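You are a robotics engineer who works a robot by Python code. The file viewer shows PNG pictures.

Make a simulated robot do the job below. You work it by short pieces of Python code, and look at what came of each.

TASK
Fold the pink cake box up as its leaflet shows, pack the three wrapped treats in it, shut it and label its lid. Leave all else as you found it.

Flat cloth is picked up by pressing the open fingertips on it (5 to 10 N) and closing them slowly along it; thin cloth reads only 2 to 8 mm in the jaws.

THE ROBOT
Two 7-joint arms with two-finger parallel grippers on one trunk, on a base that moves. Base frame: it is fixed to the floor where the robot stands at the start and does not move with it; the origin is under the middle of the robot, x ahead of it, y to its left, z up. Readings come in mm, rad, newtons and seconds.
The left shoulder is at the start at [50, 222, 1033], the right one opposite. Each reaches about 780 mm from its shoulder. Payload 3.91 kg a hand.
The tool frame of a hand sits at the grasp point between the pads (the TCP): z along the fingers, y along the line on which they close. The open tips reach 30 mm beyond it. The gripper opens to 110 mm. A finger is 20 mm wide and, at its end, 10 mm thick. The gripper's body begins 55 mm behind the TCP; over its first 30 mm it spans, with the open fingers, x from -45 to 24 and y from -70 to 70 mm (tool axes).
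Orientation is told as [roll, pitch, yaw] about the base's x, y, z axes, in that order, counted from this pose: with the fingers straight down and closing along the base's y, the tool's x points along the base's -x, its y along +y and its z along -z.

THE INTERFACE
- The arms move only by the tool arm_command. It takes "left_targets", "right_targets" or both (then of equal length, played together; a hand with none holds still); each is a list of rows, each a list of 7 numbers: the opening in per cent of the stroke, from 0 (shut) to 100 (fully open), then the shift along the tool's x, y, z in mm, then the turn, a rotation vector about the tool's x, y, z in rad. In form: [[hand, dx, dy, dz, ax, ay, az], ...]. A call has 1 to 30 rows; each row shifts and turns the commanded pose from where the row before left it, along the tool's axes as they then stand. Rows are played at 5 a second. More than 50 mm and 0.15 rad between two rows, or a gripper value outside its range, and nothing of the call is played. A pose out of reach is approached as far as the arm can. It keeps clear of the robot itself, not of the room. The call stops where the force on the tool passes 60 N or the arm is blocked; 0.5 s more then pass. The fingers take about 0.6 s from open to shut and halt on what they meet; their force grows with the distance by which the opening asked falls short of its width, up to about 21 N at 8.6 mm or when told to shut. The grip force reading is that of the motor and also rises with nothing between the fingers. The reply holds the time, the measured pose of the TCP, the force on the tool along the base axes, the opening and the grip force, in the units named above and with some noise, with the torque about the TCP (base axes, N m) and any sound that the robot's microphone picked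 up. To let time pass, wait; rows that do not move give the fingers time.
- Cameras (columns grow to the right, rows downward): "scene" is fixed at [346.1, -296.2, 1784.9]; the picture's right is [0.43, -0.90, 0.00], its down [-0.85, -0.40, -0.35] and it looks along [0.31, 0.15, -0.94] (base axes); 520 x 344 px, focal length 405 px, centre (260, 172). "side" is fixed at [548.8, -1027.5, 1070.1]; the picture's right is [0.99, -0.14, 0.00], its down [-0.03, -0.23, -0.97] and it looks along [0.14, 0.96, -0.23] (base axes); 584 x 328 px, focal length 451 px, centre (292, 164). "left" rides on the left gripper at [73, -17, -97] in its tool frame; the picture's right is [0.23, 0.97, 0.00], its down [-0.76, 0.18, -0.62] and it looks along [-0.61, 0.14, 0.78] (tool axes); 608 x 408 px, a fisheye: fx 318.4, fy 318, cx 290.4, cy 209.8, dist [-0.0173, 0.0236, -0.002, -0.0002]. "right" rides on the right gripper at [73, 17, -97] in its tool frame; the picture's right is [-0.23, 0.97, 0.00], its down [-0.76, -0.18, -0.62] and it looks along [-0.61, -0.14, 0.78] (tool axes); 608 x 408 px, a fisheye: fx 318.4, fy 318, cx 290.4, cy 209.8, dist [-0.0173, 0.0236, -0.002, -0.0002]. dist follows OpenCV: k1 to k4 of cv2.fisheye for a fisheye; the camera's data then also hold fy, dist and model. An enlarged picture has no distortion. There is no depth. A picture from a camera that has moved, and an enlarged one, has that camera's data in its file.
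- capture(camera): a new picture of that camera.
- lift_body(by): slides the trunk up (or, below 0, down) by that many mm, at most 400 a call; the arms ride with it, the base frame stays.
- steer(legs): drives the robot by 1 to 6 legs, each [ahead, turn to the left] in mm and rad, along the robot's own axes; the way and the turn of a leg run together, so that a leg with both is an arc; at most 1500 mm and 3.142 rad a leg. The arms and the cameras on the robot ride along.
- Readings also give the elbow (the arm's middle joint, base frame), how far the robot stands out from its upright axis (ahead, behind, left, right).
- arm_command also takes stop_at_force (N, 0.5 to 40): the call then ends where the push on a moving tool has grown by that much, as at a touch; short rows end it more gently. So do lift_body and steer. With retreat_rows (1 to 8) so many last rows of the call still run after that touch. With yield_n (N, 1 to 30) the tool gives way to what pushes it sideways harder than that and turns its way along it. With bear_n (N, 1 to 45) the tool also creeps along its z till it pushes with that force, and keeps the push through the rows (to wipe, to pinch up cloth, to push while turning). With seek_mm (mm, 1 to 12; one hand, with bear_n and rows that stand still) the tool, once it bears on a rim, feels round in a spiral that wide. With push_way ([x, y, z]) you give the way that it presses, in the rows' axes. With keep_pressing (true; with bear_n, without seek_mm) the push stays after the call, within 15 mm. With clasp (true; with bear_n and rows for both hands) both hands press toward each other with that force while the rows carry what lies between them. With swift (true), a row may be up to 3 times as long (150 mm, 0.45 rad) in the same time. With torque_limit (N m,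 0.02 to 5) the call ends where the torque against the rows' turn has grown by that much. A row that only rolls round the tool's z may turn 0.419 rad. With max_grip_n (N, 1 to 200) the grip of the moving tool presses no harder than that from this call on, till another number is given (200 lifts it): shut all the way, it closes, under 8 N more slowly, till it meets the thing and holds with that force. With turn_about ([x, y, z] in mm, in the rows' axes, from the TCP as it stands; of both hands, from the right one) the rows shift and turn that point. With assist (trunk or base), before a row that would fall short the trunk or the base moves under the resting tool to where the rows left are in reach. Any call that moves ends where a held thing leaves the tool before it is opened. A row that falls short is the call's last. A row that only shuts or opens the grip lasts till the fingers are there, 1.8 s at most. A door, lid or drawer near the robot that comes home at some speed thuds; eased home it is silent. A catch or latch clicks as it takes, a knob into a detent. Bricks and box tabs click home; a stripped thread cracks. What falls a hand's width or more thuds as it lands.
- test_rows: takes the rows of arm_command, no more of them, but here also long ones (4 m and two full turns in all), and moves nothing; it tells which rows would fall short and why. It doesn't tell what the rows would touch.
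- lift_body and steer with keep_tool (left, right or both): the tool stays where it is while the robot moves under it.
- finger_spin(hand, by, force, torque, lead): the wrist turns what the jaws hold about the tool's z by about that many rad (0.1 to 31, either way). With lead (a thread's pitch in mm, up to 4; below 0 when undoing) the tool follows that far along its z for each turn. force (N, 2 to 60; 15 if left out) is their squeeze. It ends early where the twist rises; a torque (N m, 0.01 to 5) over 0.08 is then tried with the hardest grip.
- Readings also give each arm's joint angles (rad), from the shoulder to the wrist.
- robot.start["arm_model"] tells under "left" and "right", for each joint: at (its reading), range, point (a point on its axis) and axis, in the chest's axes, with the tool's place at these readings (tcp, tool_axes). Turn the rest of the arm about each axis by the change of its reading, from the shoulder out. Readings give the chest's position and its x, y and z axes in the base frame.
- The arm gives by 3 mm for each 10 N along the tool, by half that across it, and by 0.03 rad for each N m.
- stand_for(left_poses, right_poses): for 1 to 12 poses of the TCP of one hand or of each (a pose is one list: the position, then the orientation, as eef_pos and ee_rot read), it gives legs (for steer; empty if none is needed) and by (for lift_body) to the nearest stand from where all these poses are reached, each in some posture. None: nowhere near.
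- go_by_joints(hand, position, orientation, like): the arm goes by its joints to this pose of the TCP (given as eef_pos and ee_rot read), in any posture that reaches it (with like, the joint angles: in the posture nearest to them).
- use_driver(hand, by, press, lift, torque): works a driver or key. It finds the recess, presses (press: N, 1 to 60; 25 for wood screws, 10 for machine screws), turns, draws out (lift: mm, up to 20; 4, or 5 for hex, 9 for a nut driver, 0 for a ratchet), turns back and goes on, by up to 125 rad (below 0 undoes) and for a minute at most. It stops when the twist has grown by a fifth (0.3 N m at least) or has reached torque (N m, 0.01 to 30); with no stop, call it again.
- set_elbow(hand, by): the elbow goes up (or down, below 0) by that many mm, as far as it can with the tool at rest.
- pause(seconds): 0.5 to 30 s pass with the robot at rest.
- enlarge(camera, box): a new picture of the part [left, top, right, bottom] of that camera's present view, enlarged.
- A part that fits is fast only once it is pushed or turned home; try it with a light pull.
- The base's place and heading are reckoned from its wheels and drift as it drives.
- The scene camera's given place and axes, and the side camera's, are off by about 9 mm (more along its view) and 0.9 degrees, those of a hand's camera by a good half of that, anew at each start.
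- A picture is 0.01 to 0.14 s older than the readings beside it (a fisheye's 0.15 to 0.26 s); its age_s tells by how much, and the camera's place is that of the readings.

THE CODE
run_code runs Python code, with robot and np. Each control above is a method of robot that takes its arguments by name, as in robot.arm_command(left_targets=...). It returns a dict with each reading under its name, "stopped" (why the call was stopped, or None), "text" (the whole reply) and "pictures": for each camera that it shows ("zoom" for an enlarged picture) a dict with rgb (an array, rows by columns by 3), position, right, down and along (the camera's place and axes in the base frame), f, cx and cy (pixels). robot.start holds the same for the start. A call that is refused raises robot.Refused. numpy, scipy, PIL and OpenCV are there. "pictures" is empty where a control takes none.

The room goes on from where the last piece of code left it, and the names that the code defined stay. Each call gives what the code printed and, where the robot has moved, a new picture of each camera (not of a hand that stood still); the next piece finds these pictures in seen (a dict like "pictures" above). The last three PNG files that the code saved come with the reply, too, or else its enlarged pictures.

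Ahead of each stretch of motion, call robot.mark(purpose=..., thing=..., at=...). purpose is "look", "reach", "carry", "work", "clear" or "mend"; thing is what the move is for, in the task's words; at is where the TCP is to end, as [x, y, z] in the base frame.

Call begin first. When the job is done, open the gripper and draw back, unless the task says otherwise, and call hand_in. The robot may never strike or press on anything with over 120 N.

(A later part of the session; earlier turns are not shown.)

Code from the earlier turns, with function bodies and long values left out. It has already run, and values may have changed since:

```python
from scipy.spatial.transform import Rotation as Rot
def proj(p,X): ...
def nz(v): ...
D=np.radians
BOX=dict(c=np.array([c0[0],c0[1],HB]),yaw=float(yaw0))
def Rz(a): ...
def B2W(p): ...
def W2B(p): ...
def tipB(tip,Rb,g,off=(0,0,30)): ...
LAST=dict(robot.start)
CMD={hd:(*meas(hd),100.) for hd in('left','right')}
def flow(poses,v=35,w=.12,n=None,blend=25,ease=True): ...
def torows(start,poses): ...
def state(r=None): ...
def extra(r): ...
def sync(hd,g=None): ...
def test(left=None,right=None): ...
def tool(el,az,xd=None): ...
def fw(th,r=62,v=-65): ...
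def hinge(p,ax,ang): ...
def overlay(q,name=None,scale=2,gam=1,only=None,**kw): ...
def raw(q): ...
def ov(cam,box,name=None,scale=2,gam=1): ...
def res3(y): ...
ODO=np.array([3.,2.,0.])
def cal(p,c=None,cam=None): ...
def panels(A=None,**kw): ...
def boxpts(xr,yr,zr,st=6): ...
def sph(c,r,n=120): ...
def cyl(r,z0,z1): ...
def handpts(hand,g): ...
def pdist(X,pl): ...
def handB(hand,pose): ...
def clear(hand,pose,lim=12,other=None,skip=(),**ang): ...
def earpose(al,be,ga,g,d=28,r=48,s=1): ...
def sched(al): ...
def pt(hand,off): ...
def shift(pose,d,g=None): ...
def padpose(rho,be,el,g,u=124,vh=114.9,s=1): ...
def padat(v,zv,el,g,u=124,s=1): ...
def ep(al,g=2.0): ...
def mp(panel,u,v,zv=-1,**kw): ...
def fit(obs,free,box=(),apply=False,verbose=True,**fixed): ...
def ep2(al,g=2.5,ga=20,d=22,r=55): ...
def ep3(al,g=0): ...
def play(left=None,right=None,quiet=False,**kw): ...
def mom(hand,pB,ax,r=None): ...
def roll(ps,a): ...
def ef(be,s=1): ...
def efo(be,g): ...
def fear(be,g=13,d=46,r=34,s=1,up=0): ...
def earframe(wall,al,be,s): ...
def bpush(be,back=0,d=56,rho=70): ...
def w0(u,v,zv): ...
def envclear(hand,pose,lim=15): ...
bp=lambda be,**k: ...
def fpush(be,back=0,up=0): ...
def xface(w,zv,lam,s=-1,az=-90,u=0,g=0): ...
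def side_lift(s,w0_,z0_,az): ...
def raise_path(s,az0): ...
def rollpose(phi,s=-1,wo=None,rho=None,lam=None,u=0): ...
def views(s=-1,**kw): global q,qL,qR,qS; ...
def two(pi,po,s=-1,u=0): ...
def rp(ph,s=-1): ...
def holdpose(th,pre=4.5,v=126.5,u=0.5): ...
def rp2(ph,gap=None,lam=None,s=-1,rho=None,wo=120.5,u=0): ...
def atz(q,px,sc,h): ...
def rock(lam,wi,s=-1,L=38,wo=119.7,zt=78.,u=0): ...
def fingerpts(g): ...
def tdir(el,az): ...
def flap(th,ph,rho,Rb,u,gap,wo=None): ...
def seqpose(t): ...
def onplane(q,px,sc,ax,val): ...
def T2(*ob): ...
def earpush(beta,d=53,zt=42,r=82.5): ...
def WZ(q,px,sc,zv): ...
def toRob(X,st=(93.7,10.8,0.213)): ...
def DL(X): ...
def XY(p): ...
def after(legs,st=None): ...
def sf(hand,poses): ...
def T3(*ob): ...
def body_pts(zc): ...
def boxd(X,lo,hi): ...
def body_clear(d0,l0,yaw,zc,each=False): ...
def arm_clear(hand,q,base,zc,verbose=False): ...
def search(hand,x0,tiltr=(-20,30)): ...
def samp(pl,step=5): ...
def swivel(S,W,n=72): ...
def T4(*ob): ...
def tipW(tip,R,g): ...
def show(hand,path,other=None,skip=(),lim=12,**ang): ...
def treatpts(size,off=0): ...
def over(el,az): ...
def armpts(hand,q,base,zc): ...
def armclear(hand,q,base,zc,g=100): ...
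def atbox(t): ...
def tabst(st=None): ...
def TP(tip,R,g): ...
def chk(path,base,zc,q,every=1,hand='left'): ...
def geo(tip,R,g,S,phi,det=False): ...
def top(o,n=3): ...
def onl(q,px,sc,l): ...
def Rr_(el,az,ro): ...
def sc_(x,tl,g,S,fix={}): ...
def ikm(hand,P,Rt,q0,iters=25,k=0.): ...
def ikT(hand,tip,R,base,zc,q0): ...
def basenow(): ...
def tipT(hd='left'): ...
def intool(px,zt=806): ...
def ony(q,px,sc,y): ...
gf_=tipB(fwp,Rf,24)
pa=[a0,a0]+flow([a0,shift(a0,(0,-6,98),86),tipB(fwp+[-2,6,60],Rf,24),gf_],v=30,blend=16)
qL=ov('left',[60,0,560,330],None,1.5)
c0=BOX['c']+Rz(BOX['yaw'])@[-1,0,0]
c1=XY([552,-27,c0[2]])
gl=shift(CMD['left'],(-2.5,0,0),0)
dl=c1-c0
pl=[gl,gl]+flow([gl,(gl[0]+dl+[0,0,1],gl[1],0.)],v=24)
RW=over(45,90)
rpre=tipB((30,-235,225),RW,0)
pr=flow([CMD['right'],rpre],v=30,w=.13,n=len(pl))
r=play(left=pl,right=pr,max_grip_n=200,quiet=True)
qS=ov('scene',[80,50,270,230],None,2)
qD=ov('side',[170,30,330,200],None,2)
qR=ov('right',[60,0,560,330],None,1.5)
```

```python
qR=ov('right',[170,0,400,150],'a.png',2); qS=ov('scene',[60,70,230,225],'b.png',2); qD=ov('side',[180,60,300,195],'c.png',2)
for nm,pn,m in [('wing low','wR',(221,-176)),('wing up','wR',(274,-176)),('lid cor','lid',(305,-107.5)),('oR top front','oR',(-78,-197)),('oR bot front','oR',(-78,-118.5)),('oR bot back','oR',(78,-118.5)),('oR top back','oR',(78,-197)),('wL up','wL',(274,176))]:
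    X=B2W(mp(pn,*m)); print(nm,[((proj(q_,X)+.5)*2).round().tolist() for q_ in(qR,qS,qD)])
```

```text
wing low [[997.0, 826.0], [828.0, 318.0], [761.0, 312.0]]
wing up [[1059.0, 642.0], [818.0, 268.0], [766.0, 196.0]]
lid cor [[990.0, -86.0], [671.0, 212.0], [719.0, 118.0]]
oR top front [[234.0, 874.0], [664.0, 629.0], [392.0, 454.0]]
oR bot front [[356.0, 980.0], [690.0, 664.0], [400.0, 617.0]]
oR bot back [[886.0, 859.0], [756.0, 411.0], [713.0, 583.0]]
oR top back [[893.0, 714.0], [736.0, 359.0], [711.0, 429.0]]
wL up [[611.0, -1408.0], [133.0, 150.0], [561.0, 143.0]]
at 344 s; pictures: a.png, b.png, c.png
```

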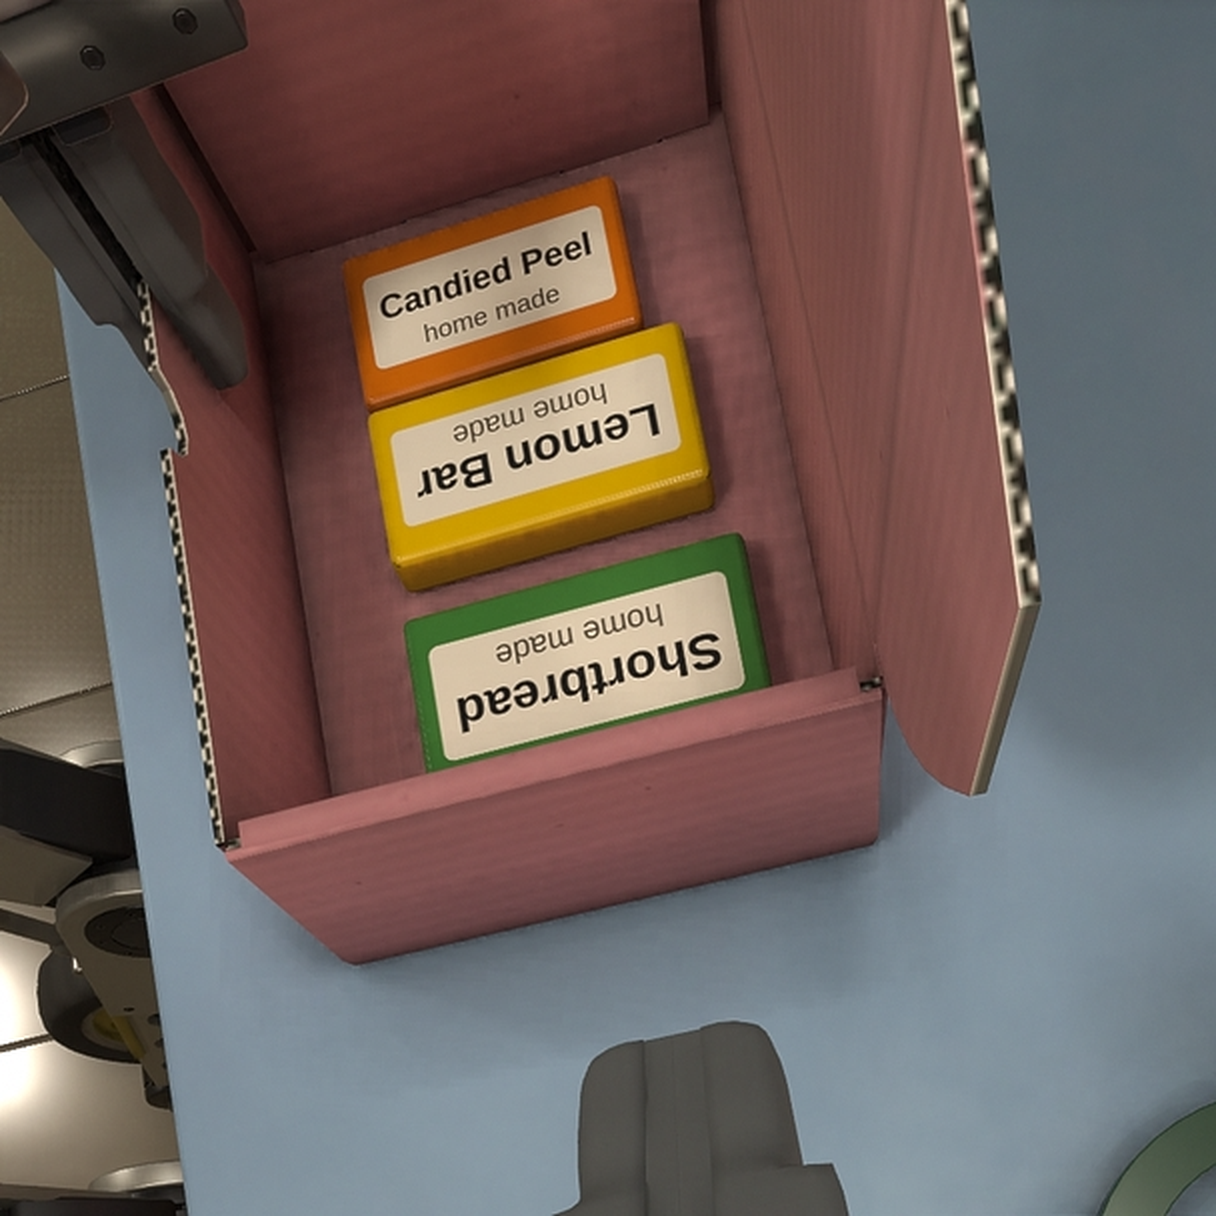

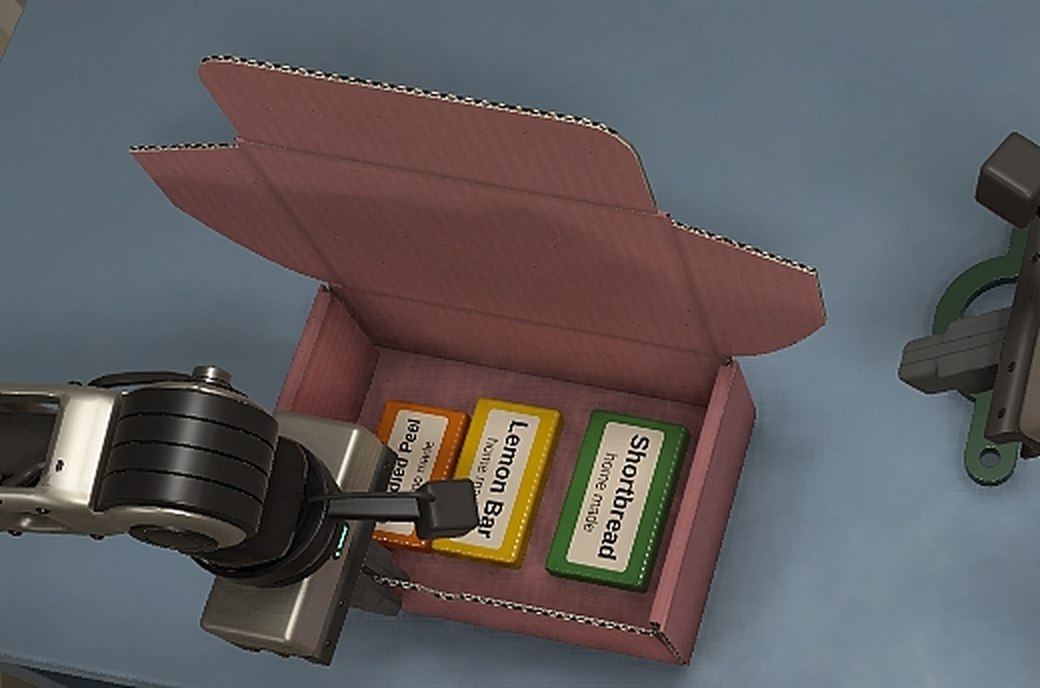

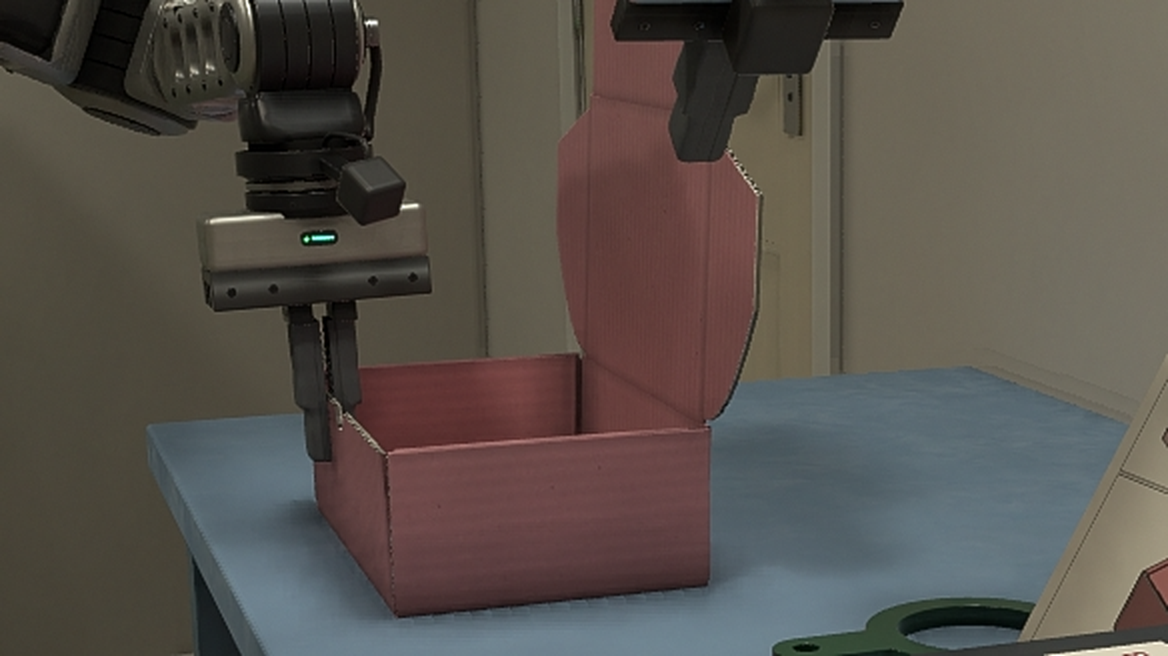

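```python
oF=[(qS,(826,321),2,'wR',(221,-176)),(qS,(817,271),2,'wR',(274,-176)),(qS,(669,214),2,'lid',(305,-107.5)),(qS,(133,150),2,'wL',(274,176)),(qS,(689,665),2,'oR',(-78,-118.5)),(qS,(756,412),2,'oR',(78,-118.5)),(qS,(662,631),2,'oR',(-78,-197)),
    (qD,(761,195),2,'wR',(274,-176)),(qD,(399,616),2,'oR',(-78,-118.5)),(qD,(709,585),2,'oR',(78,-118.5)),(qD,(711,429),2,'oR',(78,-197)),(qD,(392,456),2,'oR',(-78,-197))]
oR_=[(qR,(979,793),2,'wR',(221,-176)),(qR,(1031,603),2,'wR',(274,-176)),(qR,(231,859),2,'oR',(-78,-197)),(qR,(355,963),2,'oR',(-78,-118.5)),(qR,(876,842),2,'oR',(78,-118.5)),(qR,(882,692),2,'oR',(78,-197))]
fit(oF,{'lid':-1,'wR':0},('u','v','yaw'),apply=True)
o=fit(oR_,{},('u','v'))
o2=fit(oR_,{'lid':-1},('u','v','yaw'))
print('ring',DL(WZ(qS,(989,458),2,790)).round(1))
print('left grip vs wall',pt('left',(0,0,30)).round(1),mp('front',-123,45).round(1))
```

```text
{'lid': -0.8, 'wR': 0.5, 'u': -0.2, 'v': 0.4, 'yaw': -0.2} res mm [ 0.3  0.2 -0.2  0.2  0.6  0.  -0.2  0.1 -0.2  0.1 -0.4  0.1  0.2 -0.8  0.4  0.2 -0.2  0.3  1.6 -0.8 -0.5 -0.1 -0.6 -1. ]
{'u': -0.3, 'v': 5.2} res mm [-0.1  0.9  0.4  0.7 -1.  -1.9 -1.4 -0.5  1.  -0.1  0.4  0.1]
{'lid': -0.4, 'u': -1.7, 'v': 4.7, 'yaw': 0.7} res mm [ 0.1  0.4  0.1  0.2 -0.7 -0.5 -1.1  0.9  1.  -0.6  0.4 -0.4]
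ring [ 623.1 -286.5  790. ]
left grip vs wall [-80.8  45.   44.2] [-78.2  44.8  44.7]
at 344 s; pictures: none, as the robot has not moved
```

```python
dr=XY([-1,3.5,0]); ODO[0]+=dr[0]; ODO[1]+=dr[1]; BOX['c']=BOX['c']+dr; print(ODO,BOX)
def Ry(a): return Rot.from_rotvec([0,D(a),0]).as_matrix()
def lidf(**kw):
    o=mp('lid',155,0,**kw); e=nz(mp('lid',305,0,**kw)-o); n=np.cross(e,[0,1,0]); return o,e,n    # n: toward the inside (front)
def wpose(s,we,fp,fb,sl=108,el=45,g=None):
    "upper edge of the tip at we (inward of the wing's hinge), sl up the lid; pads at fp and fb in front of the lid's mid plane"
    o,e,n=lidf(); M=np.column_stack([-n,[0,1,0],e]); Rb=M@over(el,-90*s)
    X=o+e*sl+n*(fp+fb)/2+np.array([0,s*(107.5-we),0])
    return tipB(X,Rb,(fp-fb)/1.1 if g is None else g,(10,0,30))
print(lidf())
WP=[(-12,-52,-22,-22),(0,-52,-10,-10),(30,-45.5,16,-4),(60,-26,33,-4),(90,-1,42,-4),(120,22,39,-3),(145,35,26,-2),(165,40,12,-1.5)]
for al,we,fp,fb in WP:
    p=wpose(-1,we,fp,fb); print(al,W2B(p[0]+30*p[1][:,2]).round(),round(p[2]),clear('right',p,14,wR=max(al,0),other=wpose(1,42,1,-1)))
for k in (0,20,40,60):
    p=wpose(1,42-k,16,-16,sl=108+k); print(clear('left',p,14,skip=('lid',)))
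```

```text
[0.388 2.793 0.   ] {'c': array([540.598, 108.02 , 781.8  ]), 'yaw': np.float64(0.23552794160063253)}
(array([79.324,  0.   , 76.568]), array([0.049, 0.   , 0.999]), array([-0.999,  0.   ,  0.049]))
-12 [ 106. -167.  176.] 0 f-/wR 6
0 [  94. -167.  177.] 0 f+/wR 9, f-/wR -1
30 [  78. -160.  178.] 18 f-/wR -1
60 [  70. -141.  178.] 34 f-/wR 0
90 [  65. -116.  178.] 42 f+/lid 3, f+/wR 3, f-/wR 0
120 [ 66. -93. 178.] 38 f+/lid 2, f+/wR 2, f-/wR -0
145 [ 72. -80. 178.] 25 f+/lid 1, f+/tuck 8, f+/wR 1, f-/wR 0
165 [ 79. -75. 178.] 12 f+/lid 0, f+/tuck 4, f+/wR 1, f-/lid 11, f-/tuck 12, f-/wR 0
body/tuck 13, body/wL 9
at 344 s; pictures: none, as the robot has not moved
```

```python
sync('left'); sync('right')
a0=(CMD['left'][0],CMD['left'][1],22.)
clampL=wpose(1,38,16,-16,sl=112)
pl=[a0]+flow([a0,shift(a0,(0,4,58)),tipB((20,140,215),over(60,-90),28),wpose(1,38-62,16,-16,sl=112+62),clampL],v=34,w=.12,blend=24)
pr=flow([CMD['right'],wpose(-1,-100,-26,-26,sl=135),wpose(-1,-52,-20,-20)],v=30,n=len(pl),blend=30)
show('left',pl,lim=12); show('right',pr[::2],lim=12); test(left=pl,right=pr)
```

```text
[-80.  41.  44.] 22 f-/front 9 | 
[-80.  43.  61.] 22 f+/front 12, f-/front 10 | 
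[-79.  46.  94.] 22  | 
[-65.  59. 118.] 23  | 
[-47.  76. 138.] 24  | 
[-29.  93. 158.] 25  | 
[-11. 110. 179.] 26  | 
[  7. 127. 200.] 27  | 
[ 29. 139. 218.] 28  | 
[ 58. 139. 231.] 29  | 
[ 84. 135. 239.] 29  | 
[ 86. 112. 216.] 29  | 
[ 85.  88. 193.] 29  | 
[ 84.  77. 181.] 29  | 
[  38. -237.  224.] 0  | 
[  57. -231.  218.] 0  | 
[  76. -226.  213.] 0  | 
[  95. -219.  208.] 0  | 
[ 108. -207.  199.] 0  | 
[ 108. -189.  189.] 0  | 
[ 105. -171.  179.] 0 f-/wR 9 | 
left 14 every row is in reach
right 14 every row is in reach
at 344 s; pictures: scene, side
```

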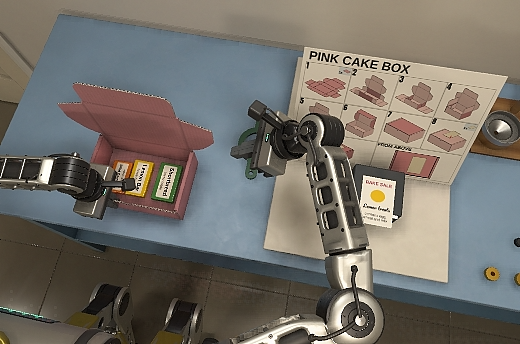

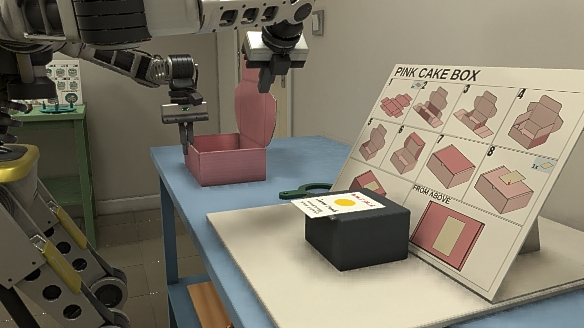

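```python
robot.mark(purpose='reach',thing='lid and its right wing',at=pl[-1][0].round().tolist())
r=play(left=pl,right=pr)
qS=ov('scene',[60,60,260,225],None,2); overlay(qS,'a.png',2); qL=ov('left',[130,0,460,300],None,1.5); overlay(qL,'b.png',1.5); qR=ov('right',[130,0,460,300],None,1.5); overlay(qR,'c.png',1.5)
```

```text
left joints allow a turn about the tool's z of: [5.236, -0.698] | right joints allow a turn about the tool's z of: [4.712, -1.745] | stops so far: 2, the hardest at 62 N
left tipB [ 87.7  73.6 180.7] F_B [ 0.2 -0.4  0.4] T [-0.01, -0.03, 0.0] gap 31.4 gf 0.1 off cmd [ 3.3 -3.  -0.6] 0.003 q [1.112, 0.545, -0.843, 1.316, 1.723, -1.477, 2.215]
right tipB [ 104.6 -167.3  175.2] F_B [0.1 1.1 0.3] T [0.01, 0.01, -0.04] gap 0.0 gf 16.2 off cmd [ 0.3 -0.7 -1.1] 0.005 q [1.4, 0.731, -1.354, 1.141, -0.981, 1.36, -1.232]
at 348 s; pictures: scene, right, left, side, a.png, b.png, c.png
```

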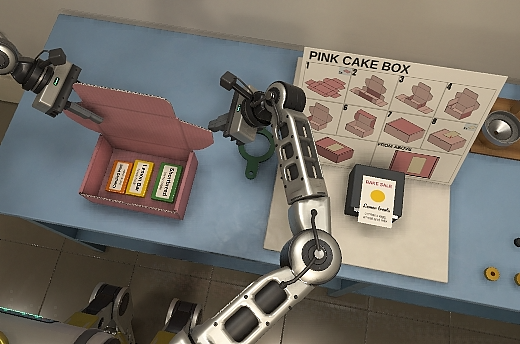

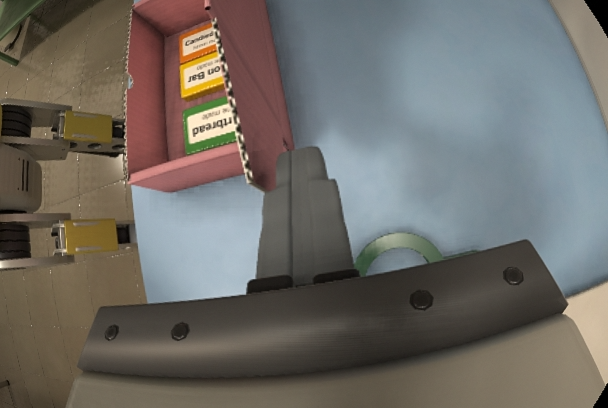

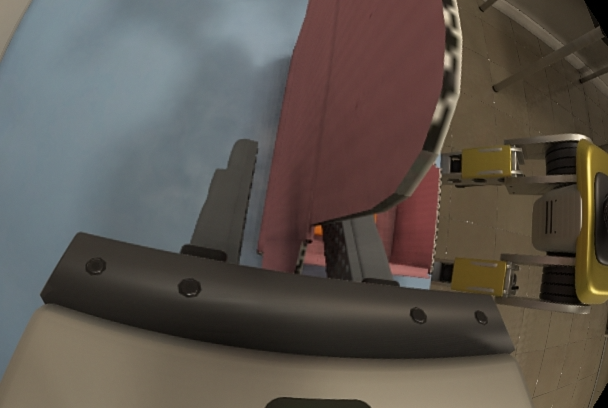

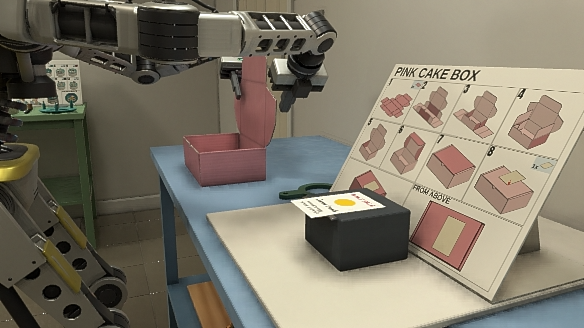

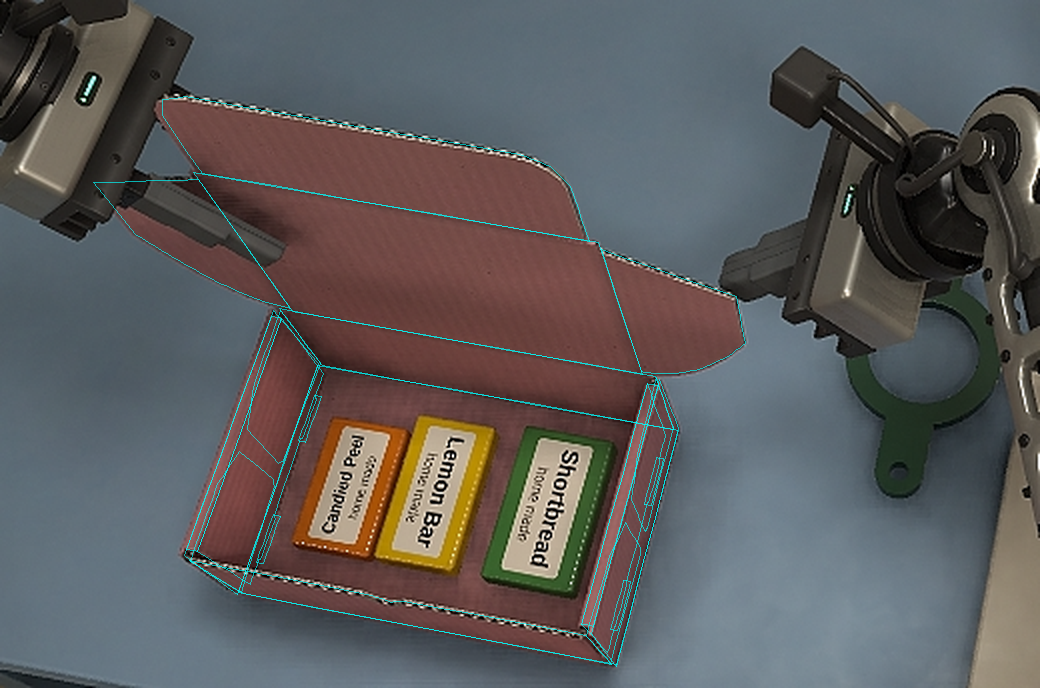

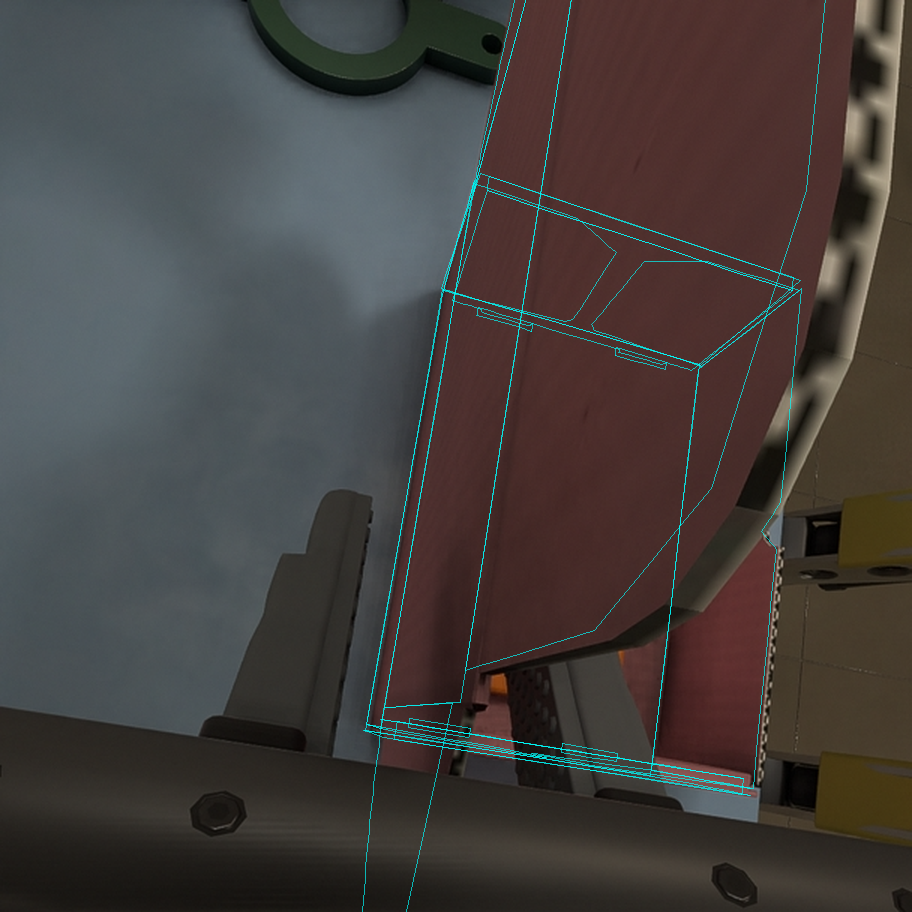

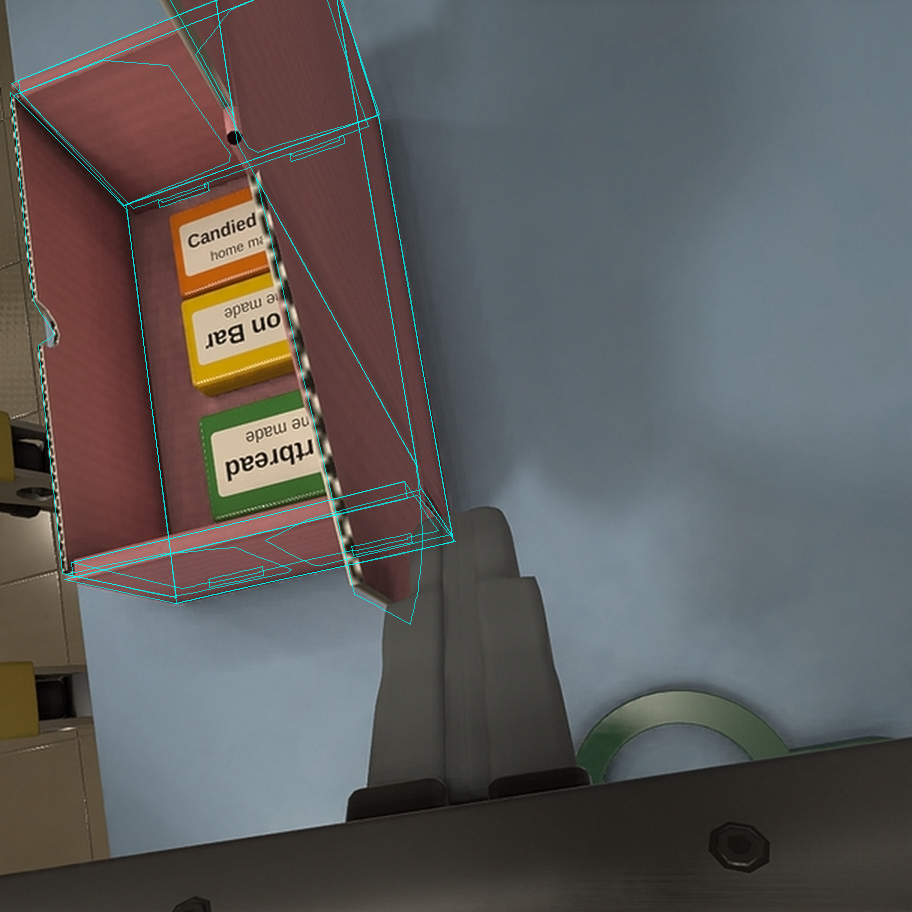

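```python
sync('left'); sync('right')
cl=wpose(1,38,2,2,sl=112,g=0)
robot.mark(purpose='work',thing='right wing of the lid',at=wpose(-1,40,1,-1)[0].round().tolist())
r=play(left=[(cl[0],cl[1],14.),cl],quiet=True)
pw=flow([CMD['right']]+[wpose(-1,we,fp,fb) for al,we,fp,fb in WP[1:5]],v=9,blend=8)
r=play(right=pw,stop_at_force=12)
qS=ov('scene',[60,60,260,225],None,2); overlay(qS,'a.png',2,wR=90); qR=ov('right',[130,0,460,300],None,1.5); overlay(qR,'c.png',1.5,wR=90)
```

```text
left joints allow a turn about the tool's z of: [5.236, -0.698] | stops so far: 2, the hardest at 62 N
right joints allow a turn about the tool's z of: [4.538, -1.92] | stops so far: 2, the hardest at 62 N
left tipB [ 81.5  78.7 180. ] F_B [0.6 2.  0.1] T [-0.05, -0.01, -0.07] gap 2.8 gf 21.8 off cmd [-0.8  2.3 -1.7] 0.009 q [1.096, 0.567, -0.833, 1.346, 1.735, -1.48, 2.222]
right tipB [  64.8 -117.4  178.8] F_B [-0.6 -2.  -1.4] T [-0.07, -0.05, 0.09] gap 46.2 gf 0.1 off cmd [-0.5 -1.8  0.5] 0.002 q [1.384, 0.778, -1.361, 1.424, -1.026, 1.222, -1.035]
at 352 s; pictures: scene, right, left, side, a.png, c.png
```

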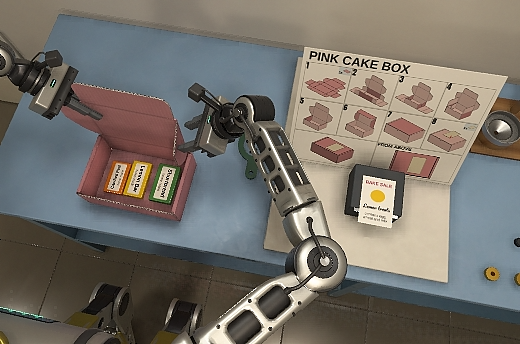

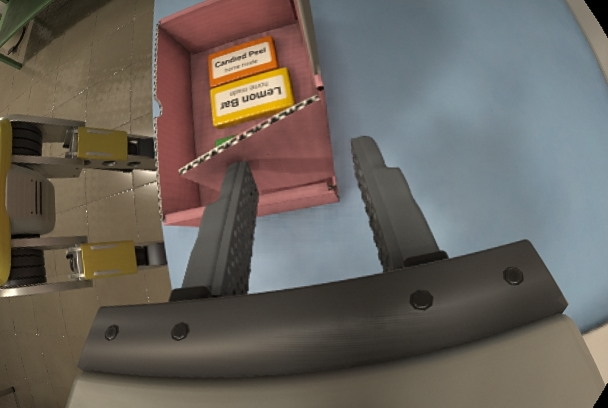

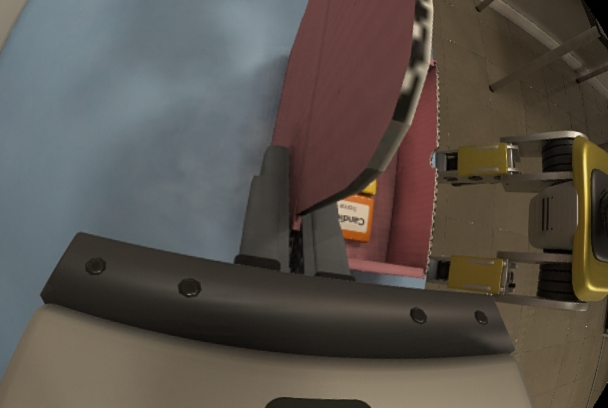

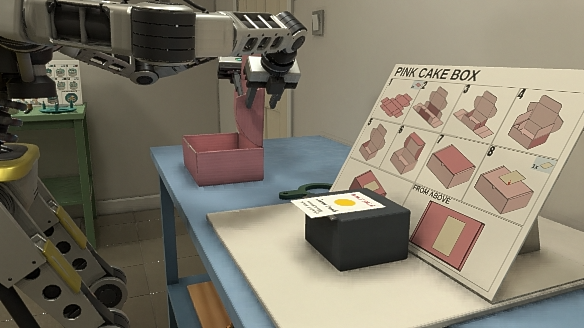

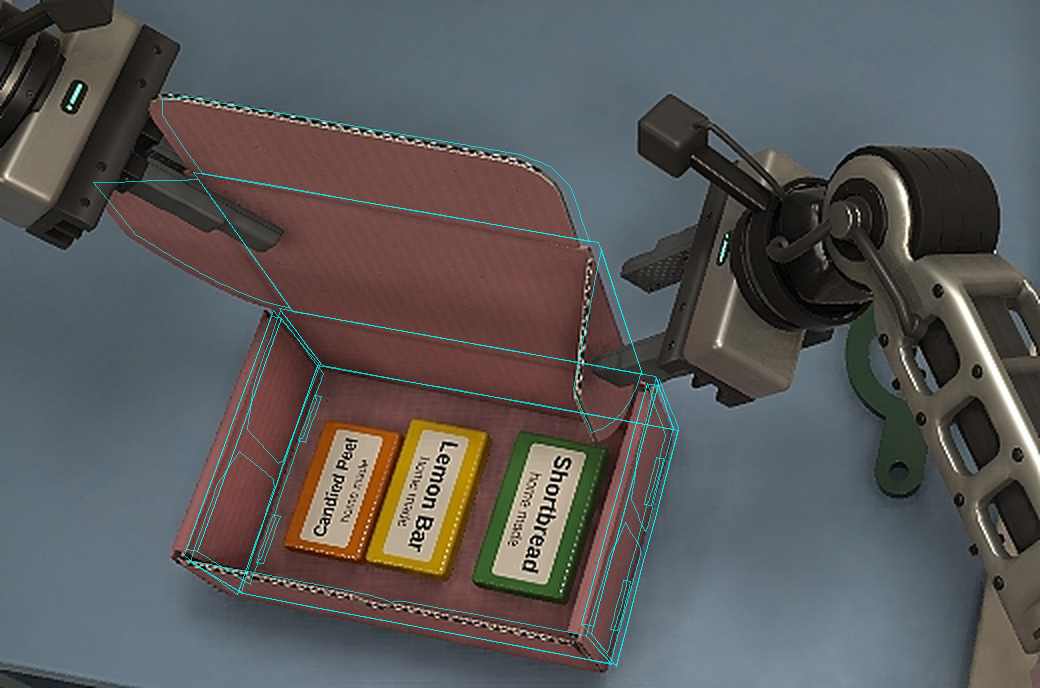

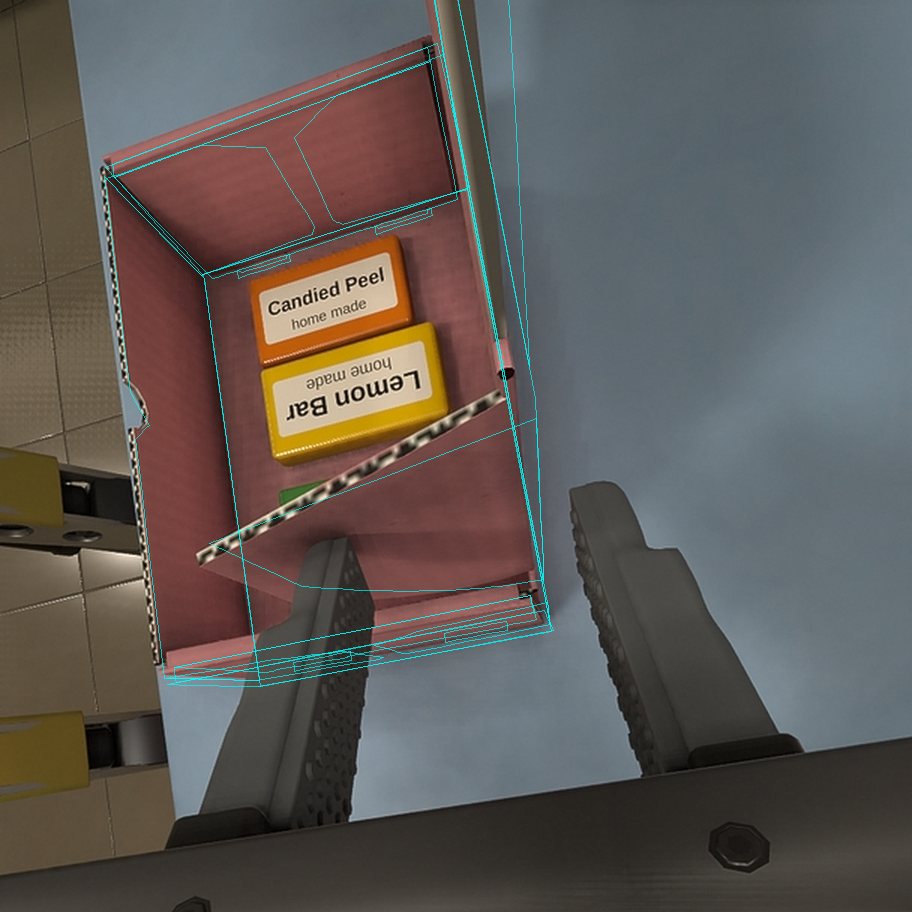

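```python
fit([(qS,(591,246),2,'lid',(305,-107.5)),(qS,(577,397),2,'wR',(274,-176)),(qS,(606,670),2,'oR',(-78,-118.5)),(qS,(174,556),2,'oL',(-78,197)),(qR,(507,372),1.5,'lid',(305,-107.5)),(qR,(198,560),1.5,'wR',(274,-176)),(qR,(166,668),1.5,'oR',(-78,-197))],{'lid':0,'wR':88},('u','v','yaw'),apply=True)
sync('right')
pw=flow([CMD['right']]+[wpose(-1,we,fp,fb) for we,fp,fb in [(20,39,-6),(35,26,-3.5),(41,12,-2.5),(41,6,-2)]],v=8,blend=8)
show('right',pw[::2],lim=12,skip=('lid','wR'))
robot.mark(purpose='work',thing='right wing of the lid',at=pw[-1][0].round().tolist())
r=play(right=pw,stop_at_force=14)
qS=ov('scene',[60,60,260,225],None,2); overlay(qS,'a.png',2,wR=170); qR=ov('right',[130,0,460,300],'c.png',1.5)
```

```text
{'lid': -0.4, 'wR': 83.5, 'u': -1.6, 'v': 5.2, 'yaw': -0.4} res mm [-1.6  0.6  0.1 -0.8 -0.2 -0.9 -0.  -0.3 -0.   0.4  0.4 -0.1 -2.4  1.7]
[  67. -118.  179.] 42  | 
[  67. -103.  178.] 41  | 
[ 70. -87. 178.] 34  | 
[ 78. -75. 178.] 15 f+/tuck 4 | 
right joints allow a turn about the tool's z of: [4.538, -2.094] | stops so far: 2, the hardest at 62 N
left tipB [ 82.   74.2 181.3] F_B [0.8 3.6 0.6] T [0.07, -0.03, 0.06] gap 2.8 gf 21.2 off cmd [-1.7  2.5 -0.3] 0.01 q [1.098, 0.569, -0.831, 1.349, 1.735, -1.478, 2.227]
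right tipB [ 80.7 -72.4 176.5] F_B [-2.3 -4.   0.2] T [-0.06, 0.05, 0.12] gap 9.1 gf 2.2 off cmd [-0.6  1.3 -0.9] 0.009 q [1.426, 0.648, -1.415, 1.363, -1.042, 1.159, -0.976]
at 355 s; pictures: scene, right, side, a.png, c.png
```

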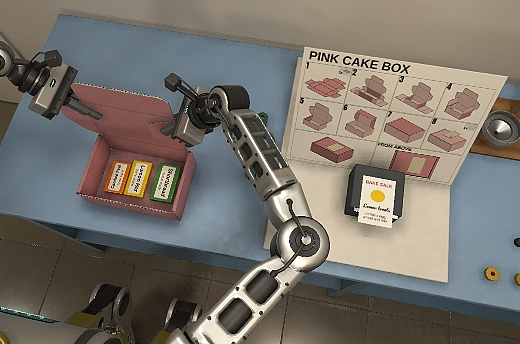

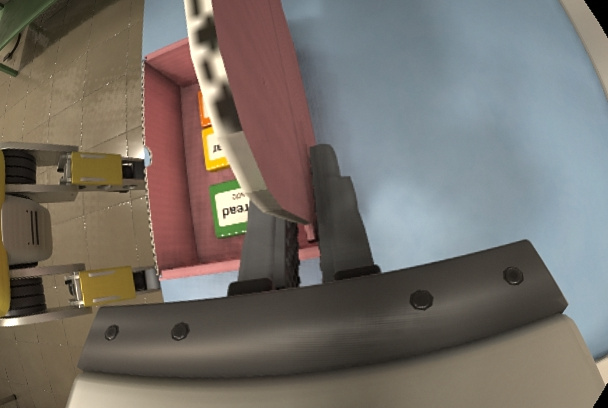

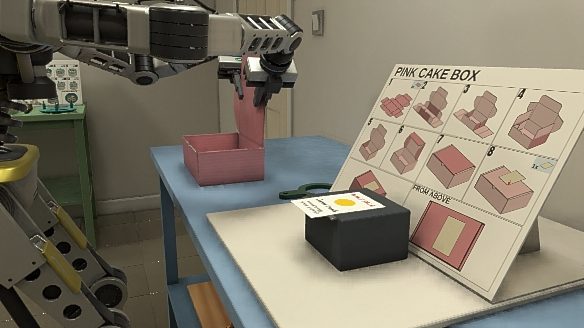

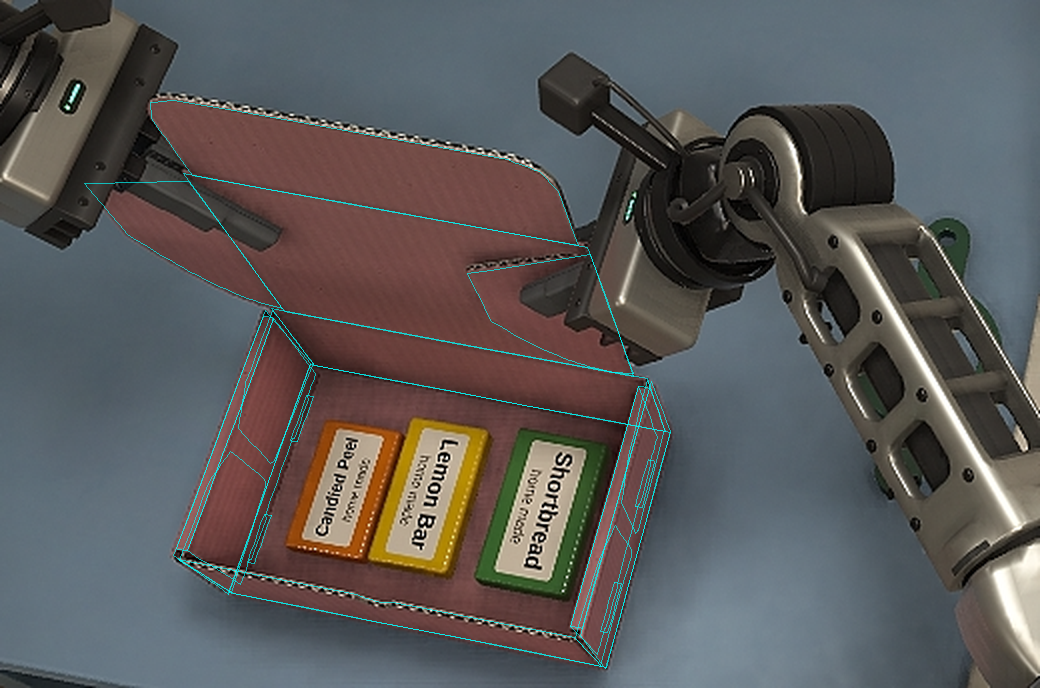

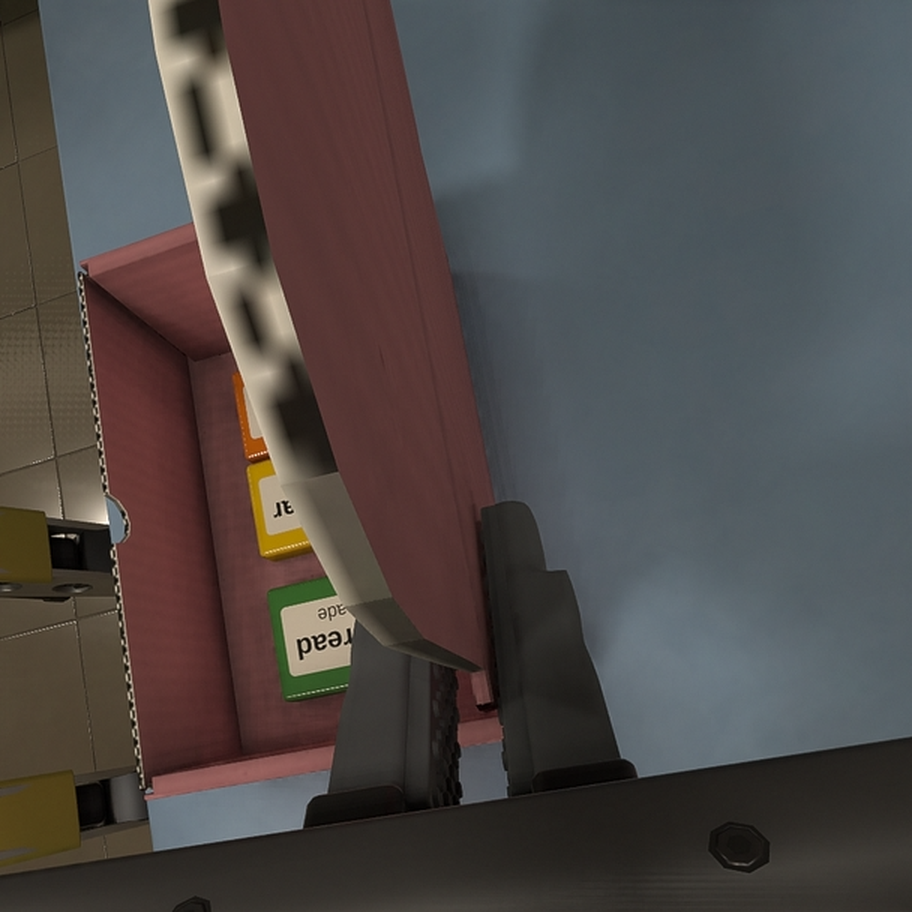

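```python
g=CMD['right']; pin_=shift(g,(2.5,0,0),0)
robot.mark(purpose='work',thing='right wing of the lid',at=pin_[0].round().tolist())
r=play(right=[pin_])
a0=(CMD['left'][0],CMD['left'][1],22.)
pl=[a0]+flow([a0,wpose(1,-18,14,-10,sl=168),wpose(1,-48,-21,-21,sl=156),wpose(1,-52,-19,-19)],v=24,blend=12)
show('left',pl,lim=10,wR=175)
robot.mark(purpose='reach',thing='left wing of the lid',at=pl[-1][0].round().tolist())
r=play(left=pl)
qS=ov('scene',[40,50,250,225],'a.png',2); qL=ov('left',[130,0,460,300],'b.png',1.5); overlay(qL,'c.png',1.5,wR=178)
```

```text
right joints allow a turn about the tool's z of: [4.538, -2.094] | stops so far: 2, the hardest at 62 N
left tipB [ 85.4  74.5 180.4] F_B [ 3.   3.8 -0.6] T [0.07, -0.21, 0.07] gap 2.8 gf 21.0 off cmd [ 1.6  2.7 -1.2] 0.008 q [1.096, 0.571, -0.831, 1.353, 1.731, -1.473, 2.227]
right tipB [ 83.  -71.4 176.6] F_B [-2.2 -4.   0.4] T [-0.15, 0.1, 0.45] gap 7.9 gf 20.2 off cmd [-0.6  2.2 -0.9] 0.014 q [1.424, 0.639, -1.412, 1.346, -1.037, 1.169, -0.991]
[ 84.  72. 181.] 22  | 
[ 84.  81. 190.] 22  | 
[ 84.  98. 206.] 22 f-/lid 10, f-/wL 10 | 
[ 84. 115. 222.] 22 f-/lid 10, f-/wL 10 | 
[ 86. 134. 235.] 21  | 
[ 99. 153. 229.] 7  | 
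[105. 164. 212.] 0  | 
[103. 166. 188.] 0 f+/wL 8 | 
[102. 167. 177.] 0 f+/wL 4 | 
left joints allow a turn about the tool's z of: [4.887, -1.047] | stops so far: 2, the hardest at 62 N
left tipB [100.3 170.4 175.6] F_B [ 1.3  0.2 -0.4] T [-0.02, -0.02, 0.0] gap 0.0 gf 15.9 off cmd [-2.   4.  -1.2] 0.009 q [1.107, 0.661, -0.763, 1.148, 1.785, -1.62, 1.974]
right tipB [ 84.5 -71.9 178.4] F_B [-1.  -1.   0.1] T [-0.05, 0.0, 0.08] gap 7.5 gf 19.7 off cmd [0.6 1.6 0.8] 0.003 q [1.422, 0.642, -1.412, 1.353, -1.04, 1.154, -0.983]
at 358 s; pictures: scene, left, side, a.png, b.png, c.png
```

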